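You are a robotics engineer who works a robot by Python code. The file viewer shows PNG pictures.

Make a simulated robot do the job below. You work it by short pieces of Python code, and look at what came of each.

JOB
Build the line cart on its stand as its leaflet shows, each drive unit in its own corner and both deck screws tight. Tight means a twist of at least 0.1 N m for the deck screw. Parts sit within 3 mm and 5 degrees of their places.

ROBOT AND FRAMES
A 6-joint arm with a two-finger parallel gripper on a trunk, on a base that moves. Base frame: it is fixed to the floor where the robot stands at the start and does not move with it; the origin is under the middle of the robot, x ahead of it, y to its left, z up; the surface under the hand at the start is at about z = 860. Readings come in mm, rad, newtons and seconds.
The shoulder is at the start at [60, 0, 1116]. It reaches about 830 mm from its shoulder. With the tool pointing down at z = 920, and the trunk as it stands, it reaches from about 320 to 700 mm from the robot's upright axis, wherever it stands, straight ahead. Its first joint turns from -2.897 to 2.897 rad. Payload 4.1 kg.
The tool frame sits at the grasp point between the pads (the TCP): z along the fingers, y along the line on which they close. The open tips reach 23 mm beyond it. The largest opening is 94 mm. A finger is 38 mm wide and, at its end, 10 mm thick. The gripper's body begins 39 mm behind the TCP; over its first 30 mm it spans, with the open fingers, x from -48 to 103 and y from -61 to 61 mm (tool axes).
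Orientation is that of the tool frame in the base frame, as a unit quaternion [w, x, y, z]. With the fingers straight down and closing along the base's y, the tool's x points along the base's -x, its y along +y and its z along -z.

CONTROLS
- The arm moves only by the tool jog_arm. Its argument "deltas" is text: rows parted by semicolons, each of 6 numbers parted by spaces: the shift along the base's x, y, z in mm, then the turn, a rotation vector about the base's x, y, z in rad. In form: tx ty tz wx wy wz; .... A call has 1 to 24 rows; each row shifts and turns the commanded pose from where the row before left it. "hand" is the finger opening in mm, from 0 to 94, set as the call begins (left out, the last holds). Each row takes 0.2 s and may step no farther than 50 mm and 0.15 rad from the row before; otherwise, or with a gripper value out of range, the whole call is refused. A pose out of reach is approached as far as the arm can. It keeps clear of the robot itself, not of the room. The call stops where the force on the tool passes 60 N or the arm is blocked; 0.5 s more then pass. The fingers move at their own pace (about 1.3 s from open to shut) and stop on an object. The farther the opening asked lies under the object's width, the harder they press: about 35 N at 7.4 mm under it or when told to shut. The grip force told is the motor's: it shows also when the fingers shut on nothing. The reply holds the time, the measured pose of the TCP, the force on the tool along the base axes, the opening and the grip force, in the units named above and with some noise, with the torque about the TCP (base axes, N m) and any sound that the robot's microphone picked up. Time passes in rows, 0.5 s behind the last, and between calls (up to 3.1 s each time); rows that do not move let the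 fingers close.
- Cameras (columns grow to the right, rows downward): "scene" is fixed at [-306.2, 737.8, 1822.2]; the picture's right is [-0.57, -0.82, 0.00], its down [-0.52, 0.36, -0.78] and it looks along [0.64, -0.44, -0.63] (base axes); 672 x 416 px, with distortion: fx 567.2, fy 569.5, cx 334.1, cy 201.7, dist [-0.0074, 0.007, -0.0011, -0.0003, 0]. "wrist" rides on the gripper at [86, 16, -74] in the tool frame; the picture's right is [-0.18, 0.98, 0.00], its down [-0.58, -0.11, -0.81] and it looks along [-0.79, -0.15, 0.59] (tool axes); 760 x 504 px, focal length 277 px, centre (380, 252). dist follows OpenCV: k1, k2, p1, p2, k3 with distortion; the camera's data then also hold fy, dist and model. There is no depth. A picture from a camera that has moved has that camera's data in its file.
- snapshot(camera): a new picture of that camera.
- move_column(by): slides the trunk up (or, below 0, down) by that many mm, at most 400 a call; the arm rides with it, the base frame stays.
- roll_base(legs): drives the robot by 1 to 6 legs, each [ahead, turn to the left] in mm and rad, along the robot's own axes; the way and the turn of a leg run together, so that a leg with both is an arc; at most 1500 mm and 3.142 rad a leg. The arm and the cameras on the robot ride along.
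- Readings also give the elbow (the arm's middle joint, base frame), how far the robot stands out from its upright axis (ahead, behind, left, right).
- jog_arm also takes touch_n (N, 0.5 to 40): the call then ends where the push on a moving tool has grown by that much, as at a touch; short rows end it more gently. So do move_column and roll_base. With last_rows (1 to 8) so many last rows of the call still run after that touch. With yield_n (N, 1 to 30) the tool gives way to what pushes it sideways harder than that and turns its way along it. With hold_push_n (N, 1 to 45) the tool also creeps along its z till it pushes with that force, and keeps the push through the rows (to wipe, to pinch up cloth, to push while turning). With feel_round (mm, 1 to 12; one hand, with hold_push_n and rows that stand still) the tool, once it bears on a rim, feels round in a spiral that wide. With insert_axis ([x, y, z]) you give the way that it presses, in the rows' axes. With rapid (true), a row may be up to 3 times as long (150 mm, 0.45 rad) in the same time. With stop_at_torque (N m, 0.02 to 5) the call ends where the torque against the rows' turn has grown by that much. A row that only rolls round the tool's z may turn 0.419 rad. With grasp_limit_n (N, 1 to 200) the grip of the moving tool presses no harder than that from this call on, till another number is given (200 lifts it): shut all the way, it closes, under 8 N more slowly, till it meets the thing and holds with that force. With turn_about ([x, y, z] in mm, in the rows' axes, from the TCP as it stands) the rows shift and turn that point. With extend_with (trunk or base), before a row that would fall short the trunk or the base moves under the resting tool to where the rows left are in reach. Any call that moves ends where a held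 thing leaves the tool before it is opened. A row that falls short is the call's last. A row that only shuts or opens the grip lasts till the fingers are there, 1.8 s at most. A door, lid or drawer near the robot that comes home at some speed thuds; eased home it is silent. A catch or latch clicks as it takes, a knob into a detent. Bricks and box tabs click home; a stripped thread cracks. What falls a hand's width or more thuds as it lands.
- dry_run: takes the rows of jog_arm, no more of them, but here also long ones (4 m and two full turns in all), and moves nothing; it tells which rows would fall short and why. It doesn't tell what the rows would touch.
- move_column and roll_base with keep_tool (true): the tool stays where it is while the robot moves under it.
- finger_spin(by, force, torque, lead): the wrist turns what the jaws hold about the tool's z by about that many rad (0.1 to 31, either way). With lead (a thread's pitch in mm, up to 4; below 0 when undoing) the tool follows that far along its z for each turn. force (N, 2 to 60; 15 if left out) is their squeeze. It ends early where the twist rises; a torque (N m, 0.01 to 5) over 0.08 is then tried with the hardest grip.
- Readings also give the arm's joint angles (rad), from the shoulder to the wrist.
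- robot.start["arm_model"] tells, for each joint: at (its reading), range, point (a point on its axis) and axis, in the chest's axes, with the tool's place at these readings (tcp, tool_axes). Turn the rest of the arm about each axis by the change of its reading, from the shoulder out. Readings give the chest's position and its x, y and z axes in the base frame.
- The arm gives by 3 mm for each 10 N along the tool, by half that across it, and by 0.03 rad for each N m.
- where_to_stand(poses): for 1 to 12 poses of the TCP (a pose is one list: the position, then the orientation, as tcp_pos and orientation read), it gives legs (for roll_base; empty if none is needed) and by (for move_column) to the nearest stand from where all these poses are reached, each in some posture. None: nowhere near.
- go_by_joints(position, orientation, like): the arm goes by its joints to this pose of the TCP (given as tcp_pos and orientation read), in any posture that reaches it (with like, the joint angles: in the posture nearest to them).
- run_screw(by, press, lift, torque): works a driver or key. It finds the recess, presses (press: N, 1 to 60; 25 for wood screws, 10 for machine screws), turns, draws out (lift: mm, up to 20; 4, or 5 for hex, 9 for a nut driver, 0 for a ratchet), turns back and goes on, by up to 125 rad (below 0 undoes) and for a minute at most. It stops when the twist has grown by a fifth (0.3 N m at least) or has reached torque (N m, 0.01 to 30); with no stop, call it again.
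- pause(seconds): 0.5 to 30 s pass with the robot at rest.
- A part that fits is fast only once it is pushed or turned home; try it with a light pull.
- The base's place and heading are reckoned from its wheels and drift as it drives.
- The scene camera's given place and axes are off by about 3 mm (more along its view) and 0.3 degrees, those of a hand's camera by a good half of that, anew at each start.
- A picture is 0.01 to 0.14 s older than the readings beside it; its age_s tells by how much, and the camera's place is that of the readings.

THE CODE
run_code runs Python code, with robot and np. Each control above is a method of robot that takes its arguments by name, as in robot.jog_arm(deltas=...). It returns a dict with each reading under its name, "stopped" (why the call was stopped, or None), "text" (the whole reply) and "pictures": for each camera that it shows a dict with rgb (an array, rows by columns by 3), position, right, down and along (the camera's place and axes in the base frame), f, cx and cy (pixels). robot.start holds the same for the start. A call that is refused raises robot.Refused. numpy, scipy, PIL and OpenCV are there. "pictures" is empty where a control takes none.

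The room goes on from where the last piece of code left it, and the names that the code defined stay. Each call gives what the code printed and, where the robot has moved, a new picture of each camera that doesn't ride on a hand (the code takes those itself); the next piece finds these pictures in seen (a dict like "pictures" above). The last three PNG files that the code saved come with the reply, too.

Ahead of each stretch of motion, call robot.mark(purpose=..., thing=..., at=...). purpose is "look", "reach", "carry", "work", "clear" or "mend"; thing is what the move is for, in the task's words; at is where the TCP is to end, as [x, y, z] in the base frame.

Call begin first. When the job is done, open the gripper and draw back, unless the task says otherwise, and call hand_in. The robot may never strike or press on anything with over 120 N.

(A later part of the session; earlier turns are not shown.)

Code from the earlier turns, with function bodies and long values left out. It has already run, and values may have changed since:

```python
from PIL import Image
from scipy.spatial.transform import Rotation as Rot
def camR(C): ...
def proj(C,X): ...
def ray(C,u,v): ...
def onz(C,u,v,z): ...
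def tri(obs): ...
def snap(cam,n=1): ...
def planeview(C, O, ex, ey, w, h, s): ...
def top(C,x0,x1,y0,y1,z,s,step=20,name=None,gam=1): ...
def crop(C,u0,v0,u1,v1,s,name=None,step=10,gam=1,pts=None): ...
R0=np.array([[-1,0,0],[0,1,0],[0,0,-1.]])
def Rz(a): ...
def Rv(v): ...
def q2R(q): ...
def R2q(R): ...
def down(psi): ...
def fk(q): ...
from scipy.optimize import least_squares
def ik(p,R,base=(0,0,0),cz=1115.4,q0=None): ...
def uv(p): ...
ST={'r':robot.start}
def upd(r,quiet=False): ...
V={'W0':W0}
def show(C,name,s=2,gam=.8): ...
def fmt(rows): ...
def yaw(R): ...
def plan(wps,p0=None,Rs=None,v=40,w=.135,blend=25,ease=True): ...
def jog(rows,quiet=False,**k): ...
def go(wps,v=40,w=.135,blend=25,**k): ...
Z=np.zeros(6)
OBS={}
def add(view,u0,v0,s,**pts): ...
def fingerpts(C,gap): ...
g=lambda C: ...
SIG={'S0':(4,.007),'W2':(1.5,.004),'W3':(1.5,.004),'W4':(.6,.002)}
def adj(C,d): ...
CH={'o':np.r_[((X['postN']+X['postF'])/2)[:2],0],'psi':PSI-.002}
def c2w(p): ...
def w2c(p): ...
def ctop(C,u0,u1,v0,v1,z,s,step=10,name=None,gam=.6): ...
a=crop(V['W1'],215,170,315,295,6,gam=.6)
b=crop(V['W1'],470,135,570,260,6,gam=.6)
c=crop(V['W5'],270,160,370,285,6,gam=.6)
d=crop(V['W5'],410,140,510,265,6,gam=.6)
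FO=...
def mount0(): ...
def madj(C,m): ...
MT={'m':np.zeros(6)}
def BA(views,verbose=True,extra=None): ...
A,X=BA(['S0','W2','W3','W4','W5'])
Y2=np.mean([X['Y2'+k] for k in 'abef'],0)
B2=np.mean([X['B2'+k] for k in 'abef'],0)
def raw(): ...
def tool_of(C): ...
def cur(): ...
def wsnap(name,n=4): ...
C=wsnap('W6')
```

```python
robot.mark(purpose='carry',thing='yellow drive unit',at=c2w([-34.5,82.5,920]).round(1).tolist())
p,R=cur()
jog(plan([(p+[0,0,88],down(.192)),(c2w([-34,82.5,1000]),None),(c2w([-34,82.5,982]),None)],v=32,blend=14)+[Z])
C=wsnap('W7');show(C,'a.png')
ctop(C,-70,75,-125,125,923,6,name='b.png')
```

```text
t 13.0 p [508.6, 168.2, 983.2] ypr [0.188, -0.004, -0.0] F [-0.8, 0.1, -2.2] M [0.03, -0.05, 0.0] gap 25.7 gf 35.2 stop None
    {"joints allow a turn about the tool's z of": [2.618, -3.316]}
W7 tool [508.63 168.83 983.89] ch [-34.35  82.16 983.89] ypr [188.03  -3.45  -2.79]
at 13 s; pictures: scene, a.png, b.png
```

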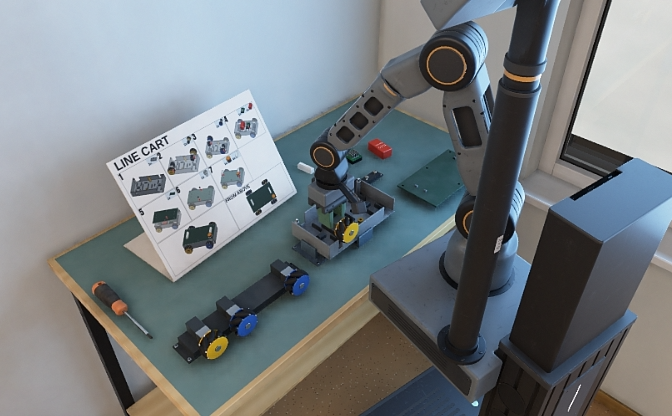

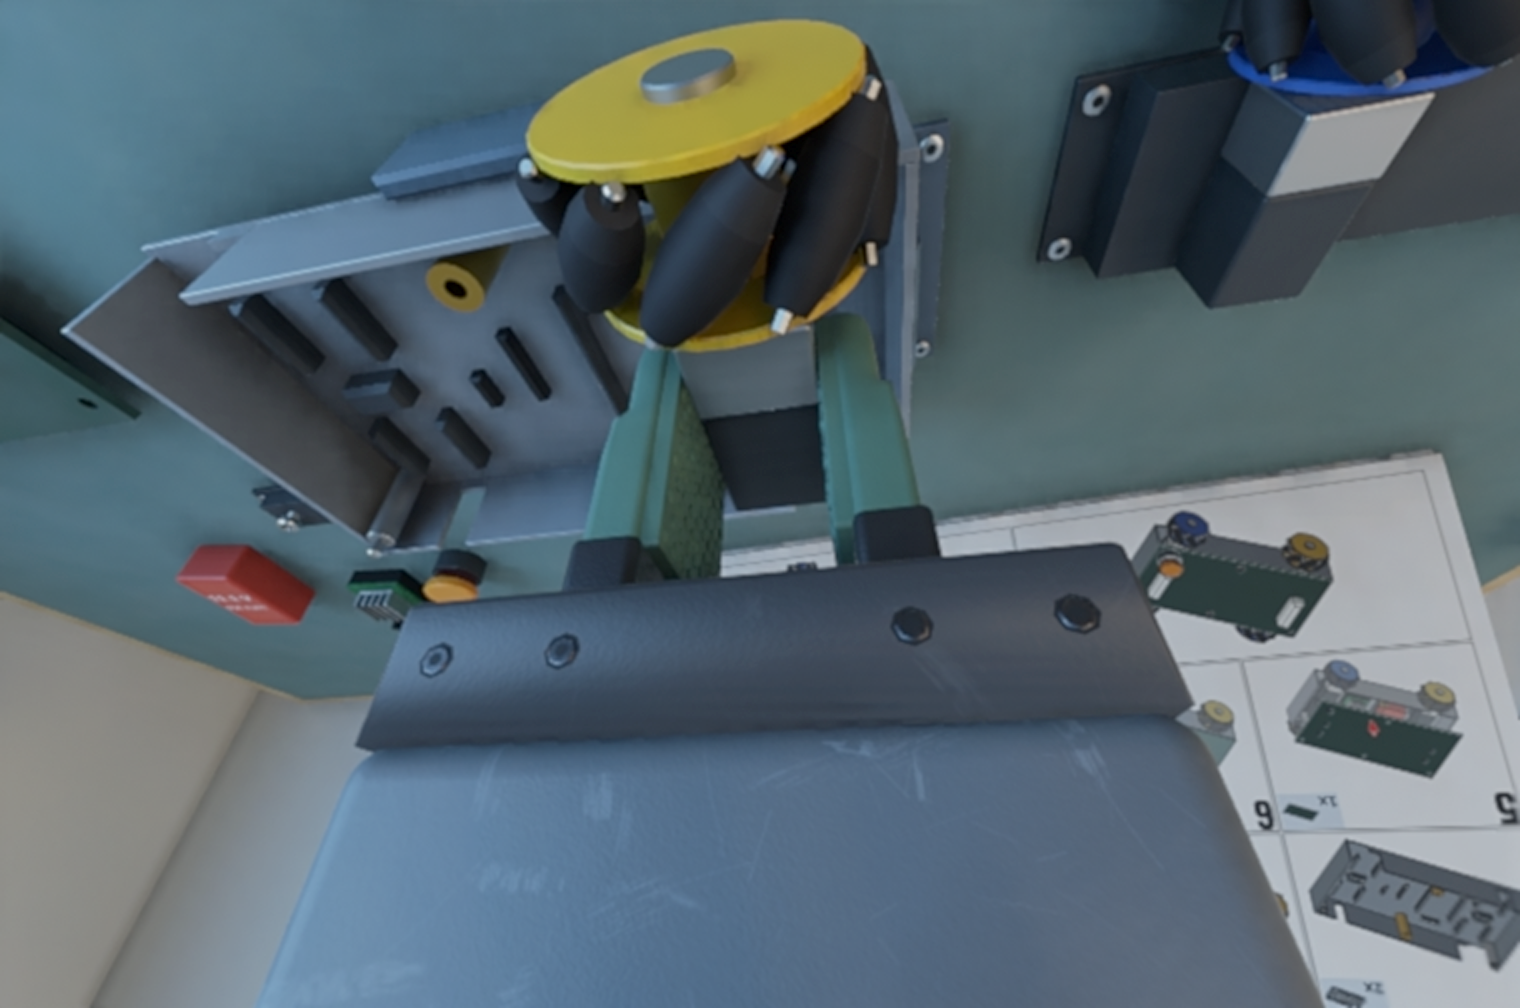

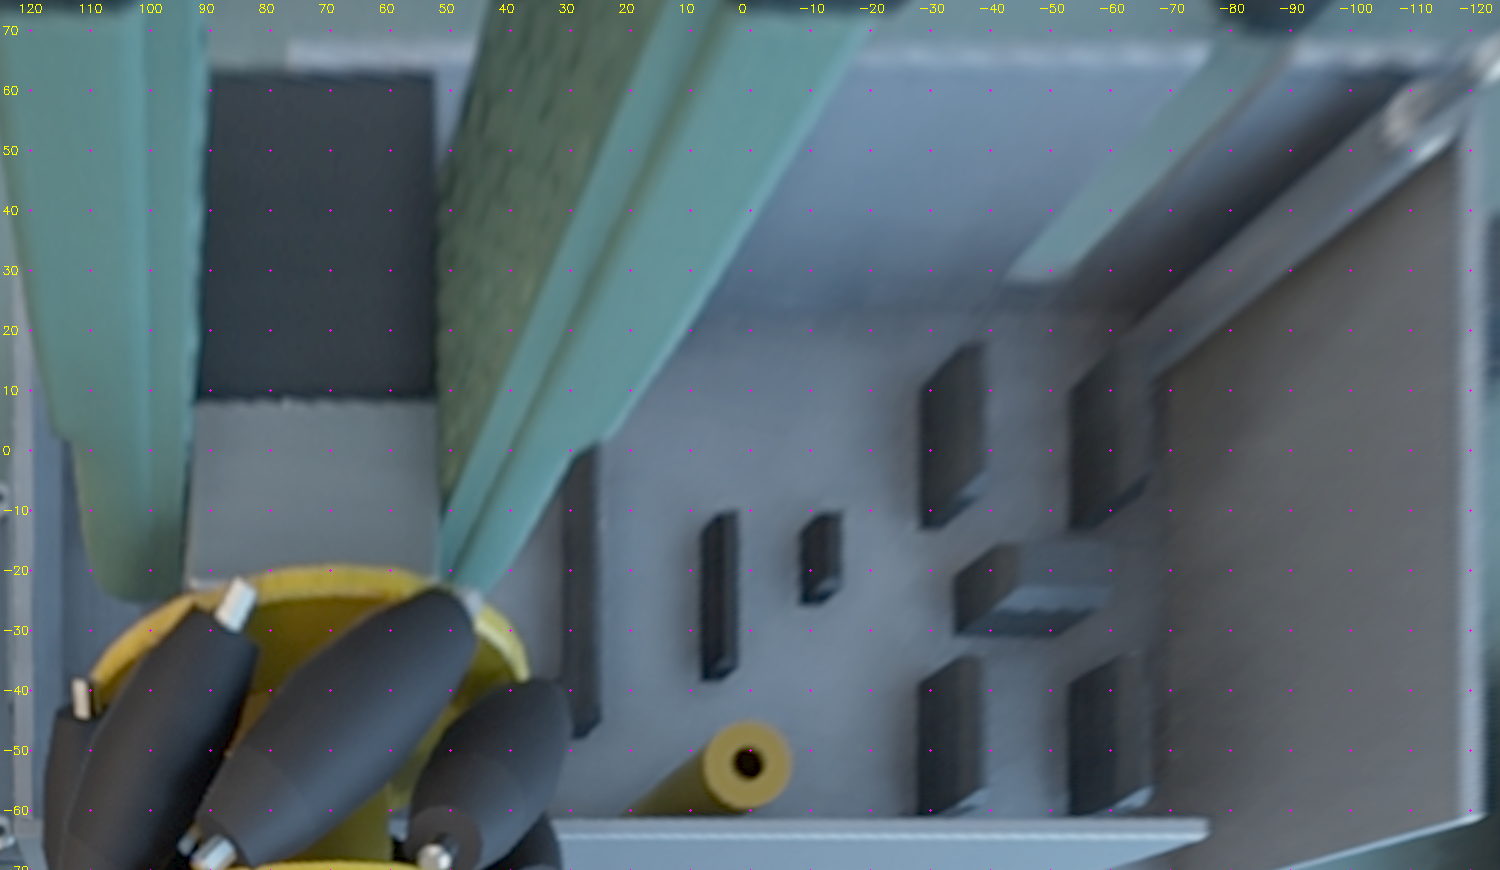

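```python
r=jog(plan([(c2w([-33.3,82.7,964]),down(.192)),(c2w([-33.8,82.7,917]),None)],v=5,blend=0,ease=False),touch_n=6)
print(r['text'])
C=wsnap('W8');show(C,'a.png')
```

```text
t 16.3 p [509.7, 169.6, 925.3] ypr [0.194, -0.002, -0.0] F [-0.7, 0.0, 0.4] M [-0.03, -0.03, -0.11] gap 25.7 gf 35.0 stop stopped in row 14: the force on the tool changed by as much as was asked; the commanded pose now lies on the row's line, as far along as the tool got
    {"joints allow a turn about the tool's z of": [2.618, -3.316], 'stopped in row 14': "the force on the tool changed by as much as was asked; the commanded pose now lies on the row's line, as far along as the tool got"}
STOPPED stopped in row 14: the force on the tool changed by as much as was asked; the commanded pose now lies on the row's line, as far along as the tool got
t: 16.3
tcp_pos: [509.7, 169.6, 925.3]
orientation: [0.001, -0.097, 0.995, 0.0]
contact_force: [-0.7, 0.0, 0.4]
moment: [-0.03, -0.03, -0.11]
finger_gap: 25.7
gripper_force: 35.0
joint angles: [-0.524, 0.408, 0.0, 2.264, -0.005, 0.466, 0.333]
elbow: [348.0, 76.4, 1388.5]
joints allow a turn about the tool's z of: [2.618, -3.316]
trunk travel left (down, up): [-546.0, 44.0]
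robot x, y, heading: [149.8, 0.8, -0.003]
stands out: [412.0, 255.0, 277.0, 268.0]
chest position: [152.3, -0.4, 1115.9]
chest axes: [[1.0, -0.002, 0.0], [0.002, 1.0, -0.0001], [0.0, 0.0001, 1.0]]
stopped in row 14: the force on the tool changed by as much as was asked; the commanded pose now lies on the row's line, as far along as the tool got
W8 tool [509.34 169.94 926.8 ] ch [-33.44  83.11 926.8 ] ypr [195.73  -2.94  -3.16]
at 16 s; pictures: scene, a.png
```

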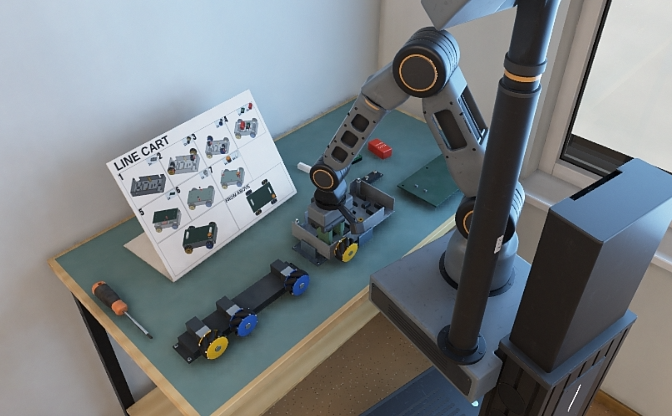

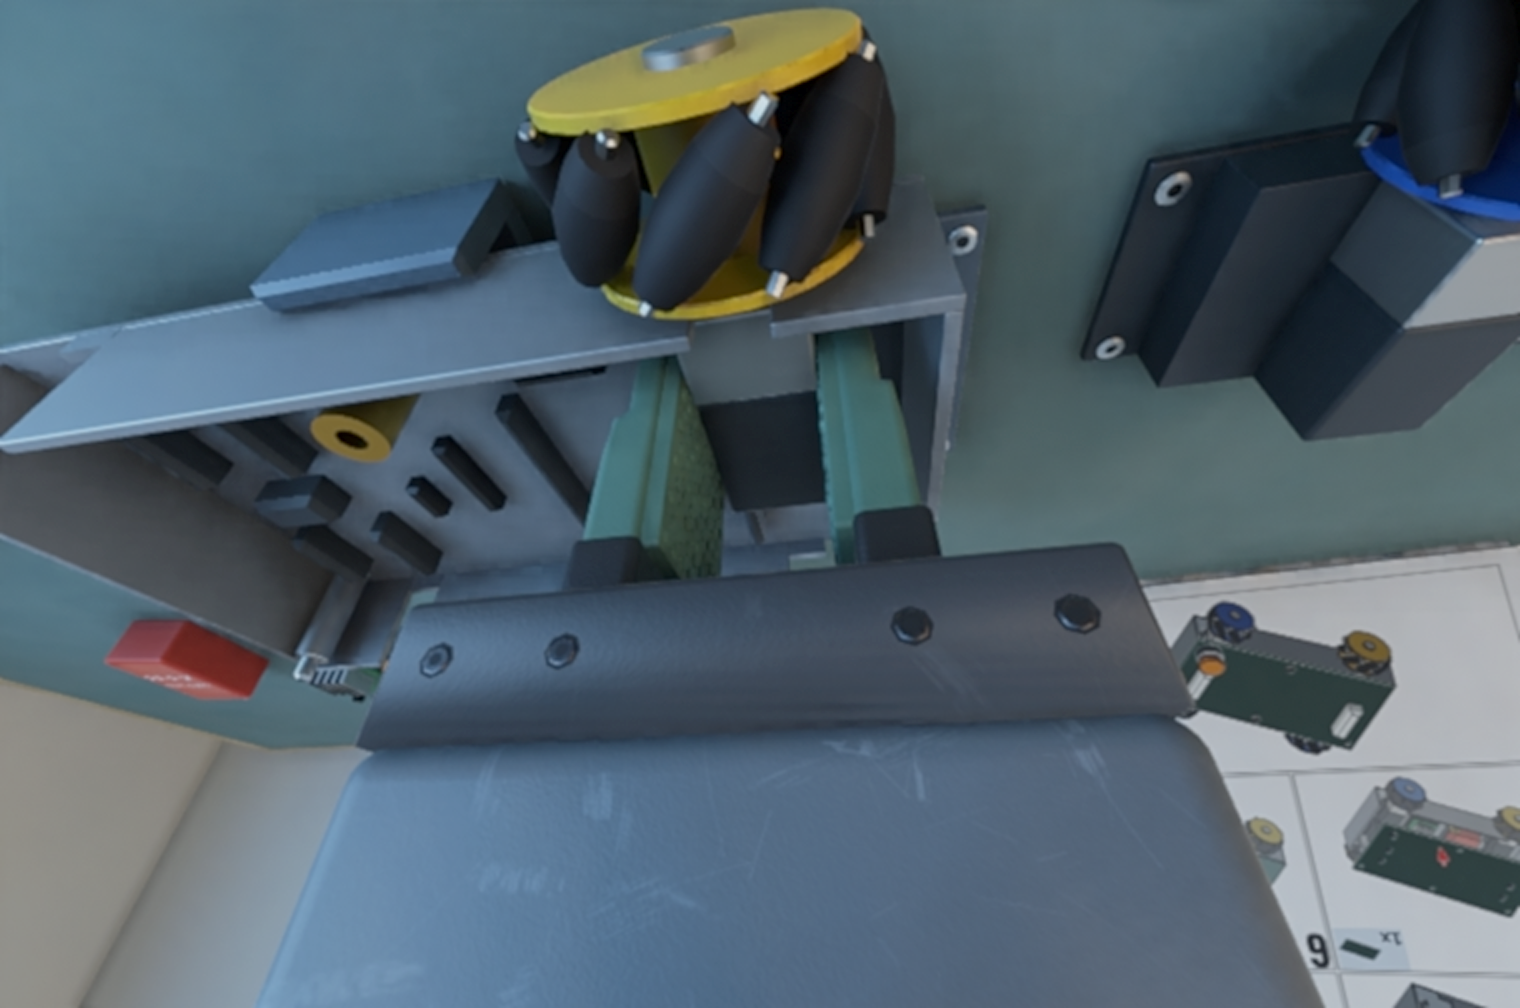

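```python
a=crop(V['W7'],250,0,460,290,3.5,gam=.6,step=20);b=crop(V['W8'],250,0,460,290,3.5,gam=.6,step=20)
Image.fromarray(np.hstack([a,b])).save('a.png')
ctop(madj(V['W8'],MT['m']),-90,20,-30,130,923,8,name='b.png')
S=snap('scene',6);crop(S,280,180,400,280,10,'c.png',gam=.6)
```

```text
at 16 s; pictures: a.png, b.png, c.png
```

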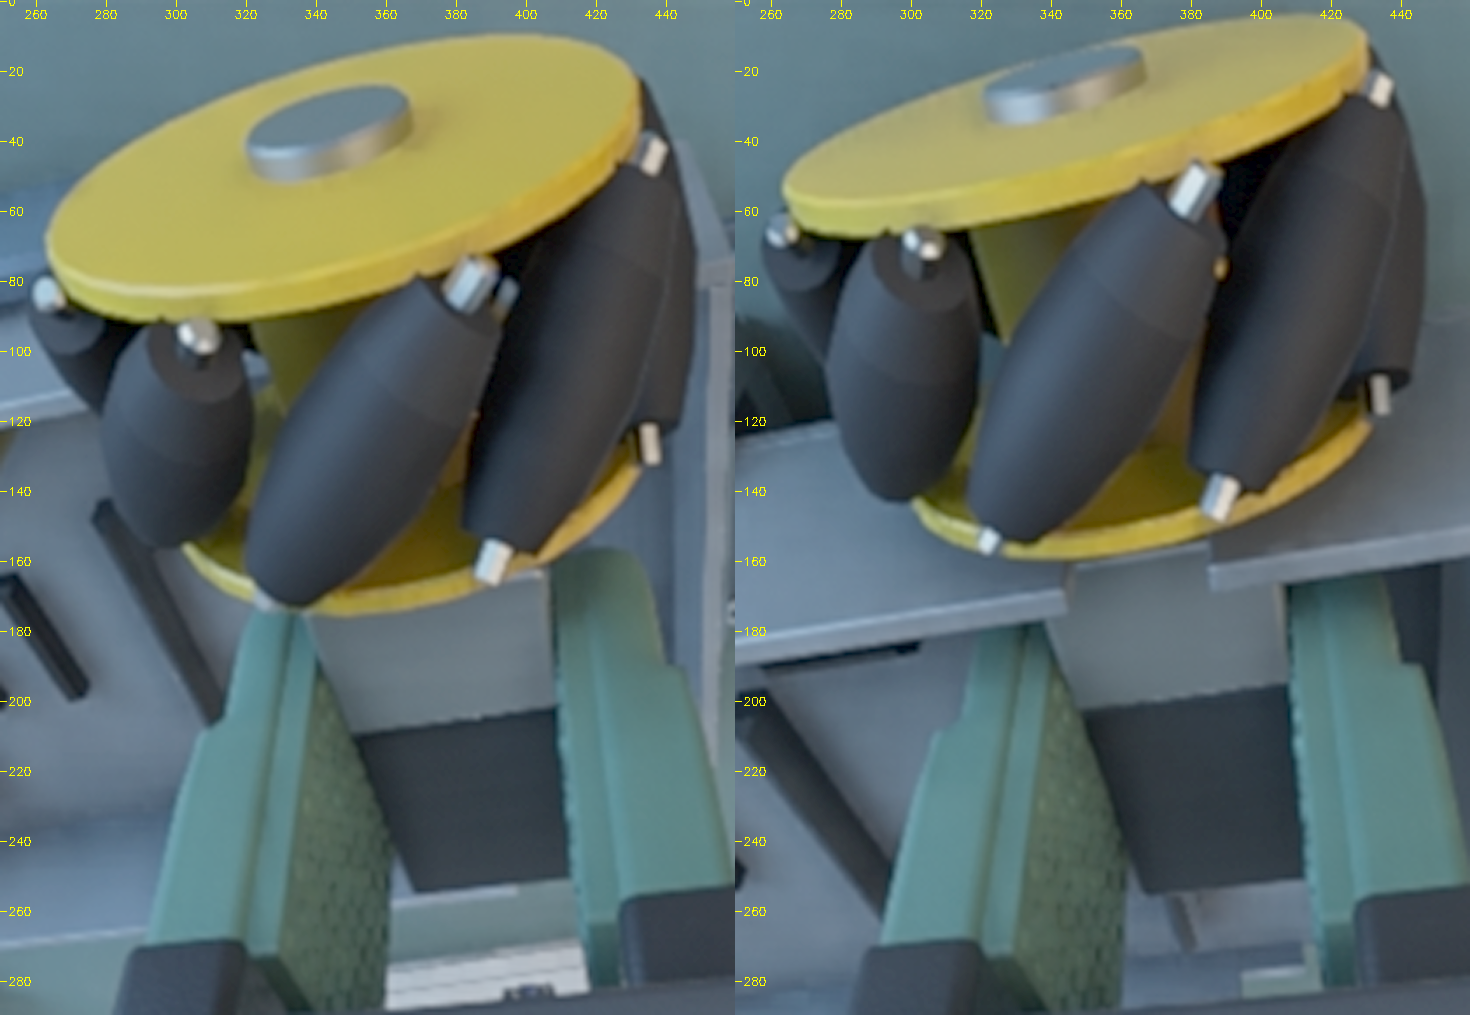

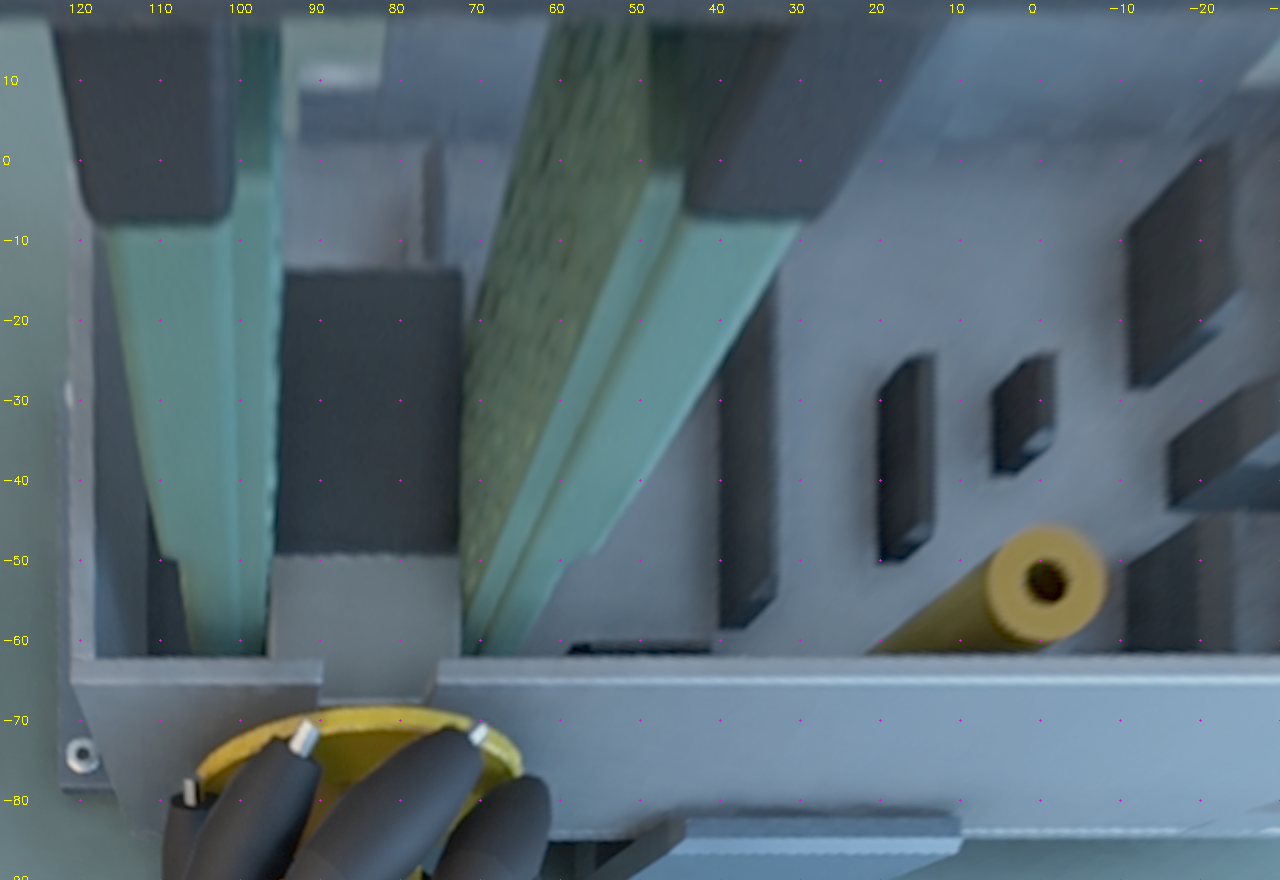

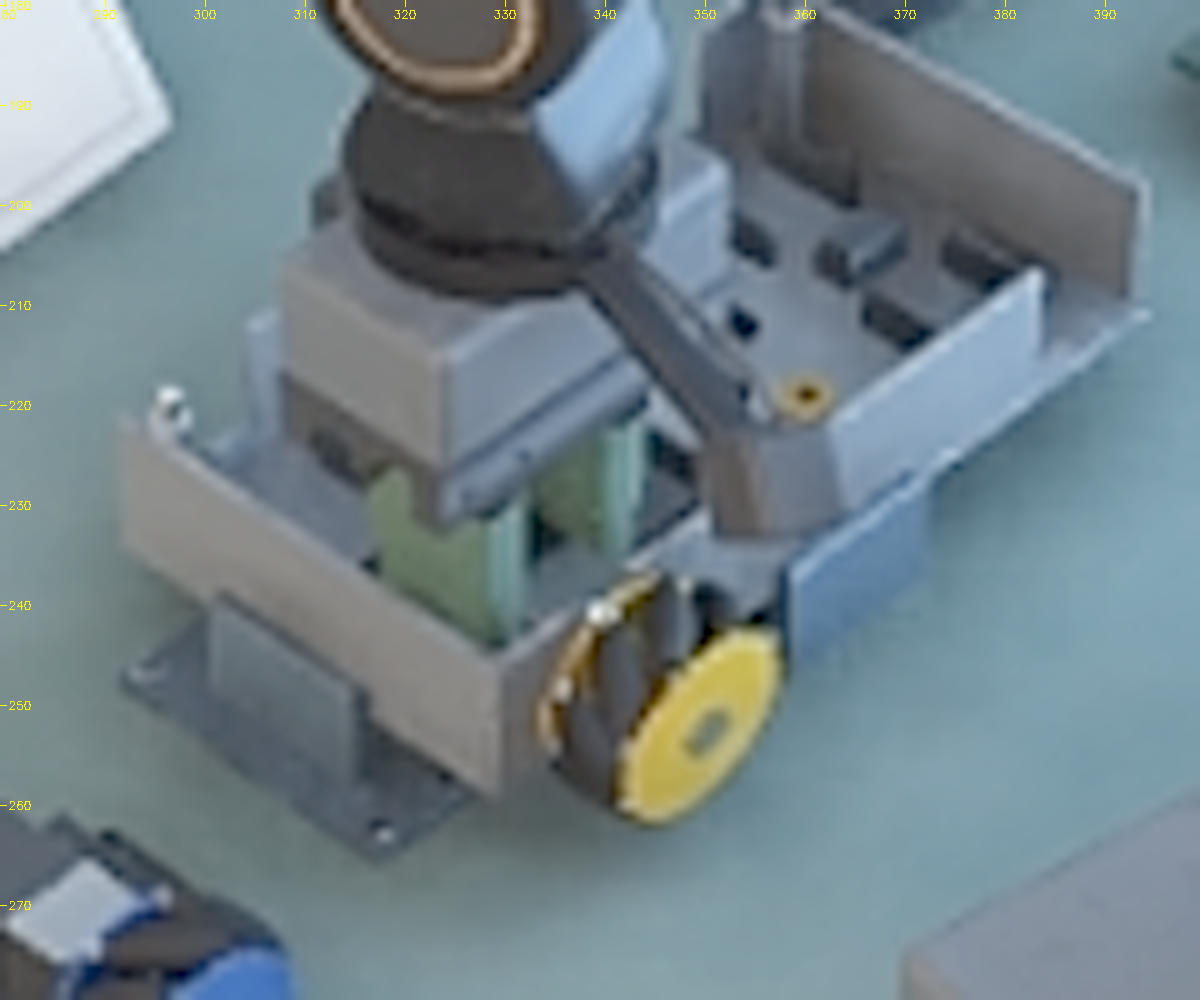

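```python
MC=madj(mount0(),MT['m'])
def px(X,Y,u0=250,v0=0,s=3.5): return (u0+X/s-.5,v0+Y/s-.5)
F3=[onz(MC,*px(329,119),23.2),onz(MC,*px(358,733),10.2),onz(MC,*px(414,892),10.7)]
print(F3, onz(MC,*px(535,571),10.2))
ob=np.array([px(1063-735,71),px(1085-735,709),px(1146-735,893)])
def f(x): return (proj(MC,np.array(F3)@Rv([0,x[2],0]).T+[x[0],0,x[1]])-ob).ravel()
s=least_squares(f,[0,0,0]);print(s.x,s.fun)
p,R=tool_of(V['W8'])
for n,q in dict(inner_bot=[F3[2][0],0,36.2],inner_top=[F3[2][0],0,10.2],outer_bot=[F3[2][0]+53.6,0,36.2],outer_top=[F3[2][0]+53.6,0,10.2],wheel_bot=[48,0,53.2]).items():
    print(n,w2c(p+R@(Rv([0,s.x[2],0])@q+[s.x[0],0,s.x[1]])))
```

```text
[array([62.95,  0.24, 23.2 ]), array([  6.29, -11.83,  10.2 ]), array([-28.29, -12.47,  10.7 ])] [25.6 12.3 10.2]
[ 4.15  0.25 -0.09] [ 0.2  -0.11  0.43  0.24 -0.64 -0.13]
inner_bot [ -5.96  83.1  893.21]
inner_top [ -8.44  83.18 919.09]
outer_bot [-59.31  82.89 888.08]
outer_top [-61.8   82.96 913.96]
wheel_bot [-80.27  82.75 868.99]
at 16 s; pictures: none, as the robot has not moved
```

```python
Ru=Rv([0,s.x[2],0]); cu=Ru@np.array([-1.5,0,23.2])+[s.x[0],0,s.x[1]]
Rt=down(.194)@Ru.T
T=lambda z: c2w([-34.2,82.5,z])-Rt@cu
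robot.mark(purpose='mend',thing='yellow drive unit',at=T(897).round(1).tolist())
r=jog(plan([(T(906),Rt),(T(894),None)],v=3,w=.04,blend=0,ease=False),touch_n=8)
C=wsnap('W9');show(C,'a.png')
p,R=tool_of(V['W9']);print(w2c(p+R@cu))
```

```text
t 18.3 p [512.0, 170.1, 920.8] ypr [0.193, 0.09, 0.003] F [0.7, 0.5, -0.4] M [-0.02, -0.07, -0.01] gap 25.7 gf 35.1 stop stopped in row 7: the force on the tool changed by as much as was asked; the commanded pose now lies on the row's line, as far along as the tool got
    {"joints allow a turn about the tool's z of": [2.618, -3.142], 'stopped in row 7': "the force on the tool changed by as much as was asked; the commanded pose now lies on the row's line, as far along as the tool got"}
STOPPED stopped in row 7: the force on the tool changed by as much as was asked; the commanded pose now lies on the row's line, as far along as the tool got
W9 tool [512.36 170.5  921.15] ch [-30.37  83.08 921.15] ypr [196.1   89.76   1.69]
[-32.95  83.11 898.08]
at 18 s; pictures: scene, a.png
```

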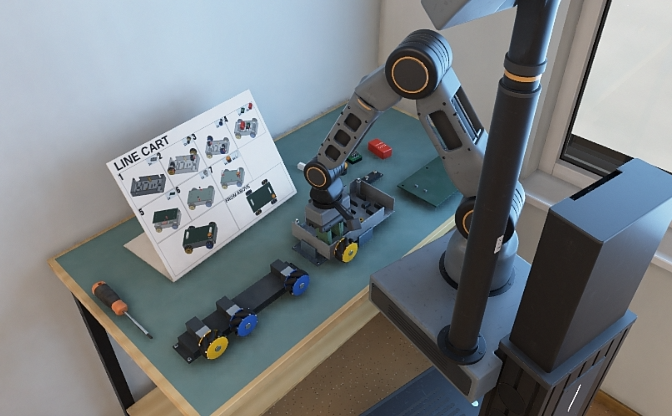

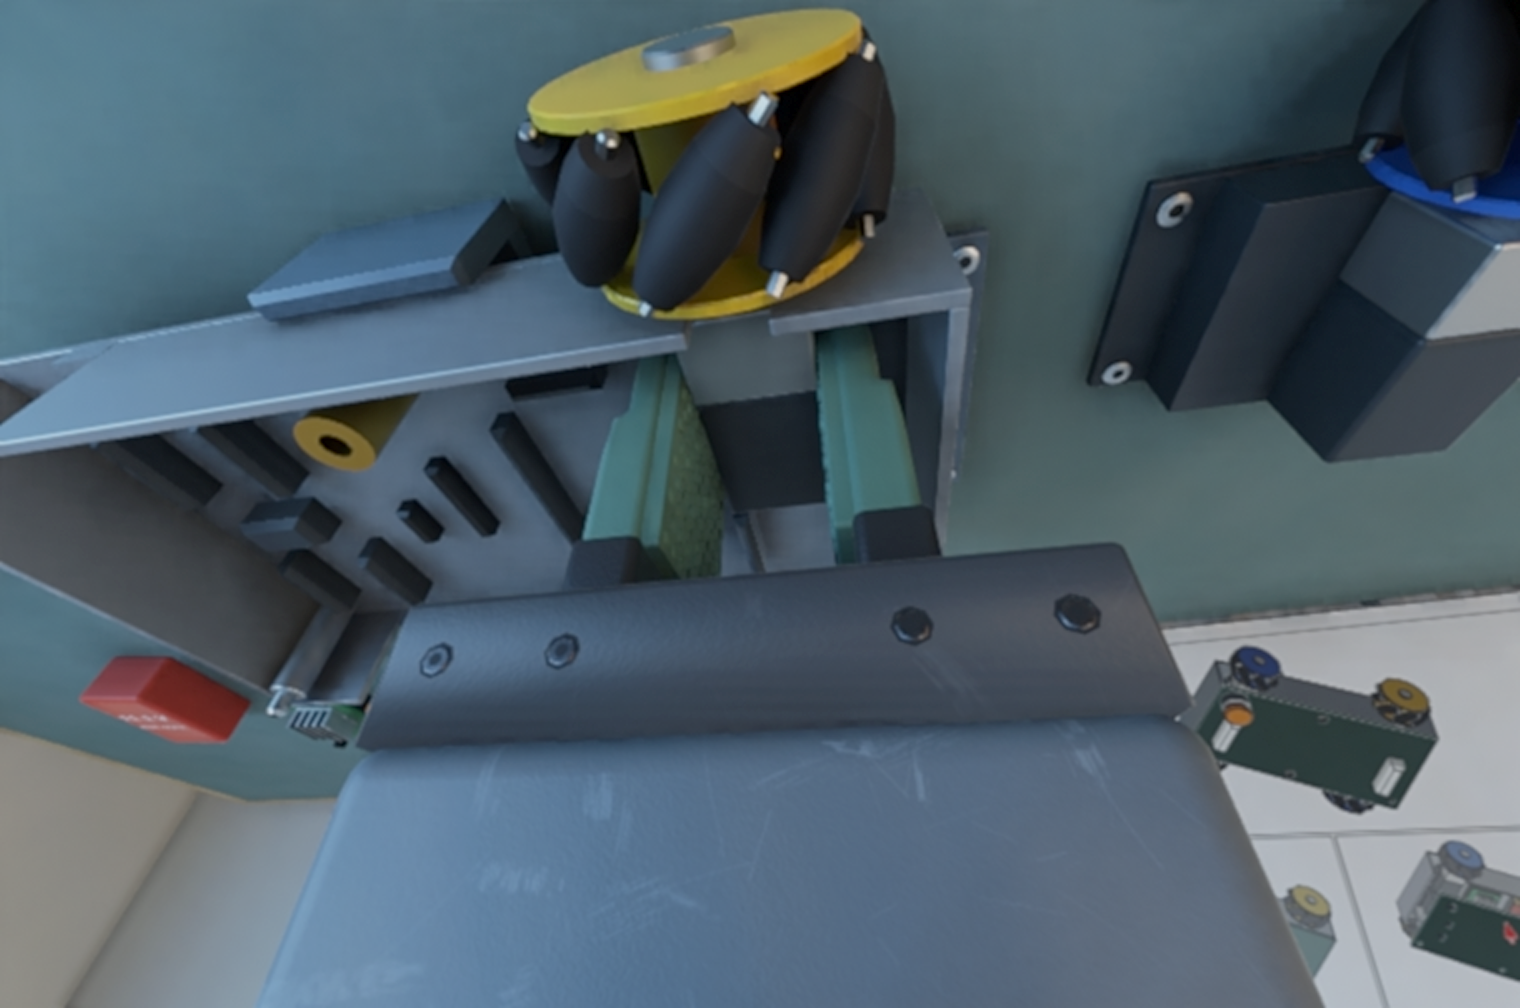

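```python
robot.mark(purpose='work',thing='yellow drive unit',at=T(897).round(1).tolist())
def D(z): return np.array([0,0,z,0,0,0.])
r=jog([D(-2)]*4+[Z,Z])
print(r['text'])
C=wsnap('W10');show(C,'a.png')
p,R=tool_of(V['W10']);print(w2c(p+R@cu))
```

```text
t 19.6 p [511.8, 170.1, 920.6] ypr [0.194, 0.08, 0.002] F [-1.5, -0.2, 19.9] M [-0.13, -0.21, 0.0] gap 25.6 gf 34.8 stop None
    {'mean force': [-1.99, 1.32, 19.45], "joints allow a turn about the tool's z of": [2.618, -3.142]}
t: 19.6
tcp_pos: [511.8, 170.1, 920.6]
orientation: [-0.04, -0.097, 0.995, -0.003]
contact_force: [-1.5, -0.2, 19.9]
mean force: [-1.99, 1.32, 19.45]
moment: [-0.13, -0.21, 0.0]
finger_gap: 25.6
gripper_force: 34.8
joint angles: [-0.506, 0.461, 0.0, 2.203, 0.049, 0.557, 0.267]
elbow: [362.1, 83.9, 1376.1]
joints allow a turn about the tool's z of: [2.618, -3.142]
trunk travel left (down, up): [-546.0, 44.0]
robot x, y, heading: [149.7, 0.8, -0.003]
stands out: [428.0, 255.0, 276.0, 268.0]
chest position: [151.3, -0.6, 1116.1]
chest axes: [[1.0, -0.0018, 0.001], [0.0018, 1.0, 0.0002], [-0.001, -0.0002, 1.0]]
W10 tool [512.34 170.2  921.33] ch [-30.44  82.79 921.33] ypr [193.68  80.65   1.35]
[-32.81  82.82 898.24]
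at 20 s; pictures: scene, a.png
```

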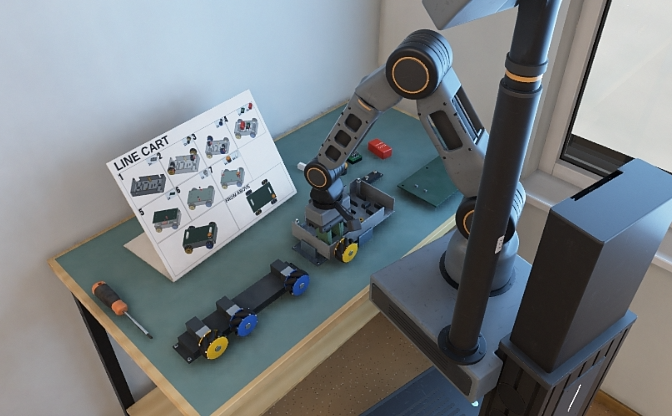

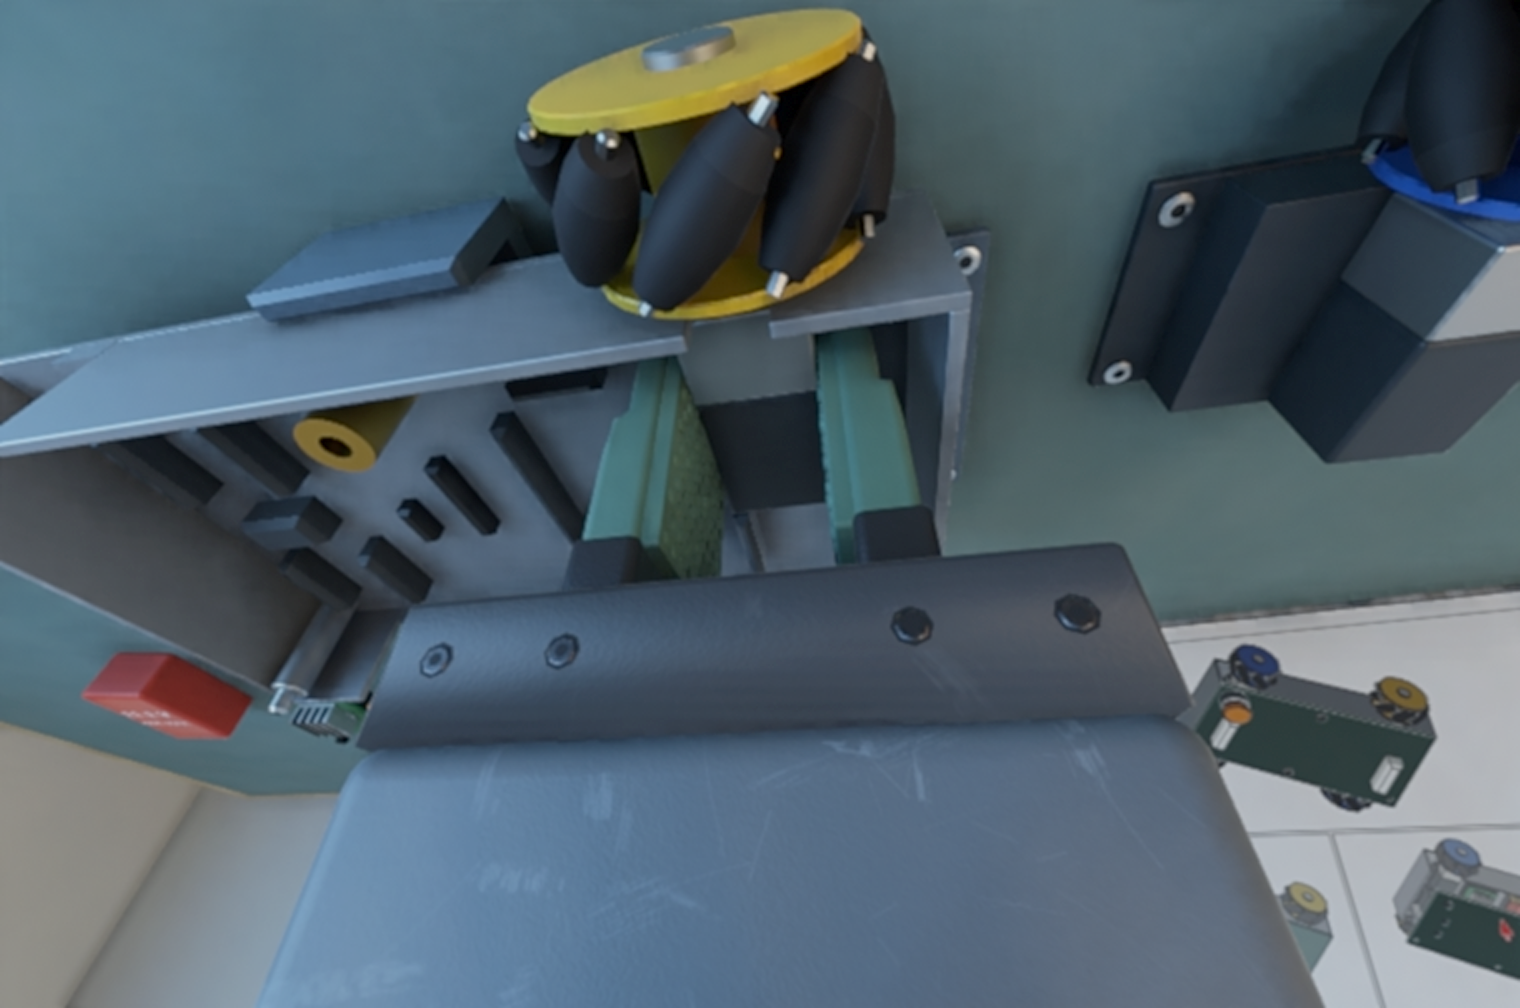

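```python
r=jog([D(4),D(4),D(2),Z,Z,Z])
C=wsnap('W11');show(C,'a.png')
p,R=tool_of(V['W11']);print(w2c(p+R@cu))
```

```text
t 20.9 p [511.7, 169.5, 923.3] ypr [0.193, 0.092, 0.003] F [-1.0, 2.2, -1.9] M [0.12, -0.01, -0.02] gap 25.7 gf 35.1 stop None
    {'mean force': [-1.13, 2.39, -2.18], "joints allow a turn about the tool's z of": [2.618, -3.142]}
W11 tool [511.83 170.34 923.96] ch [-30.92  83.03 923.96] ypr [191.81  92.23   5.96]
[-33.56  83.17 900.89]
at 21 s; pictures: scene, a.png
```

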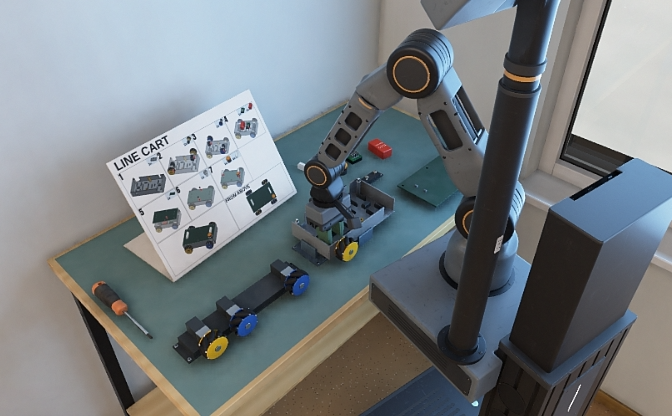

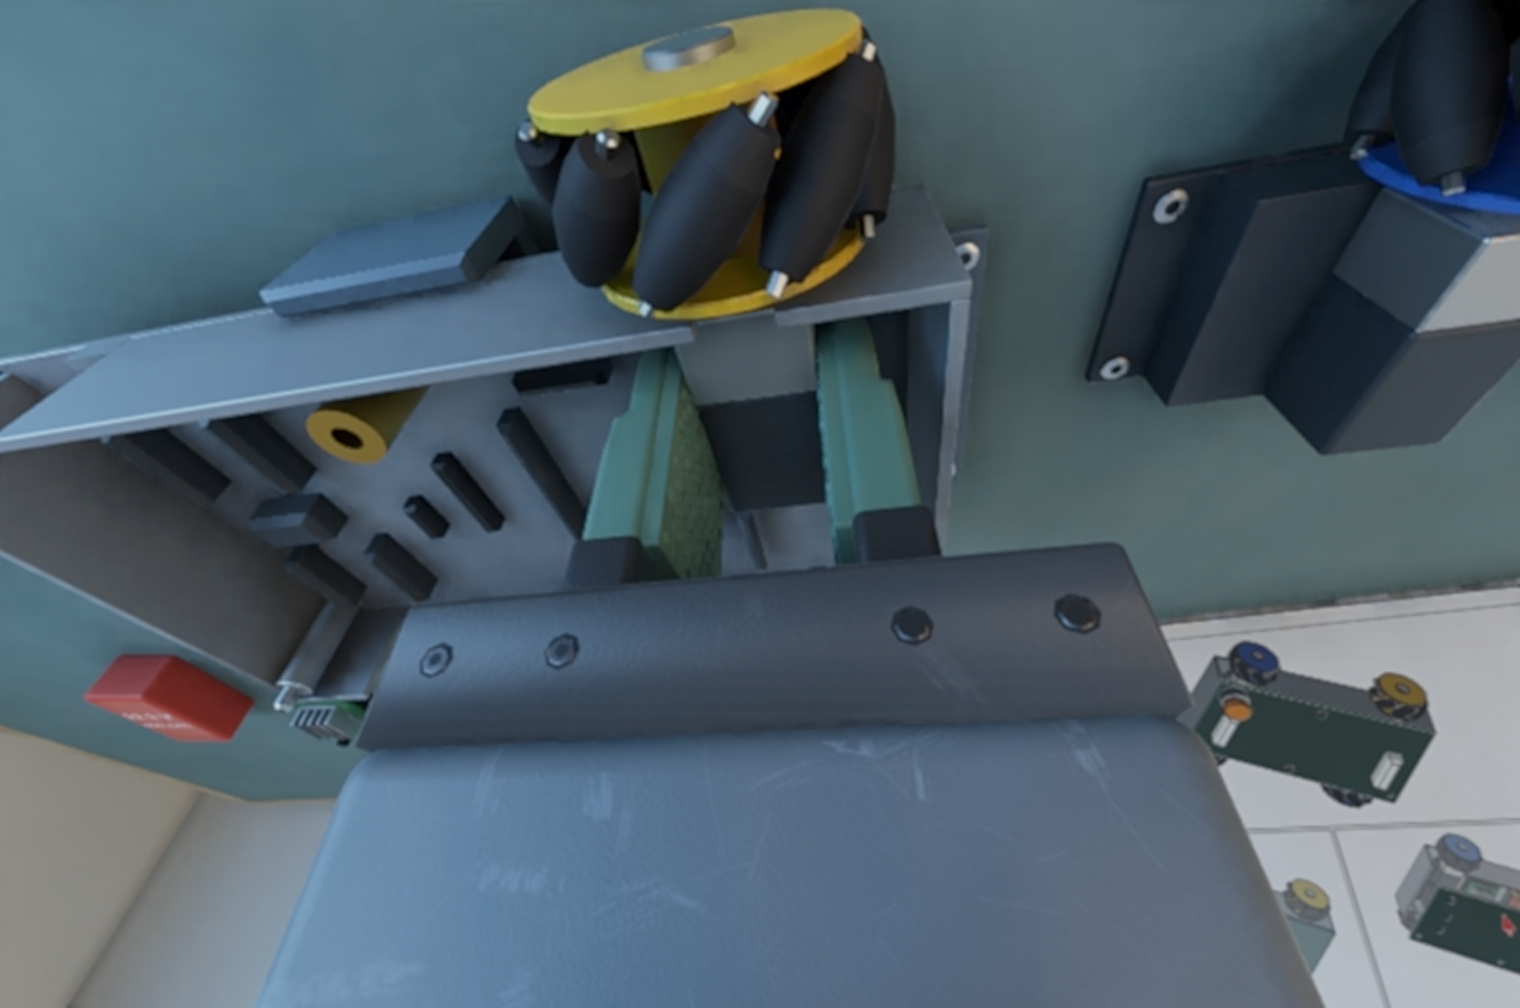

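```python
crop(V['W10'],100,130,360,370,5,'a.png',gam=.6)
crop(V['W10'],320,80,600,280,5,'b.png',gam=.6)
crop(V['W6'],490,100,760,260,5,'c.png',gam=.5)
```

```text
at 21 s; pictures: a.png, b.png, c.png
```

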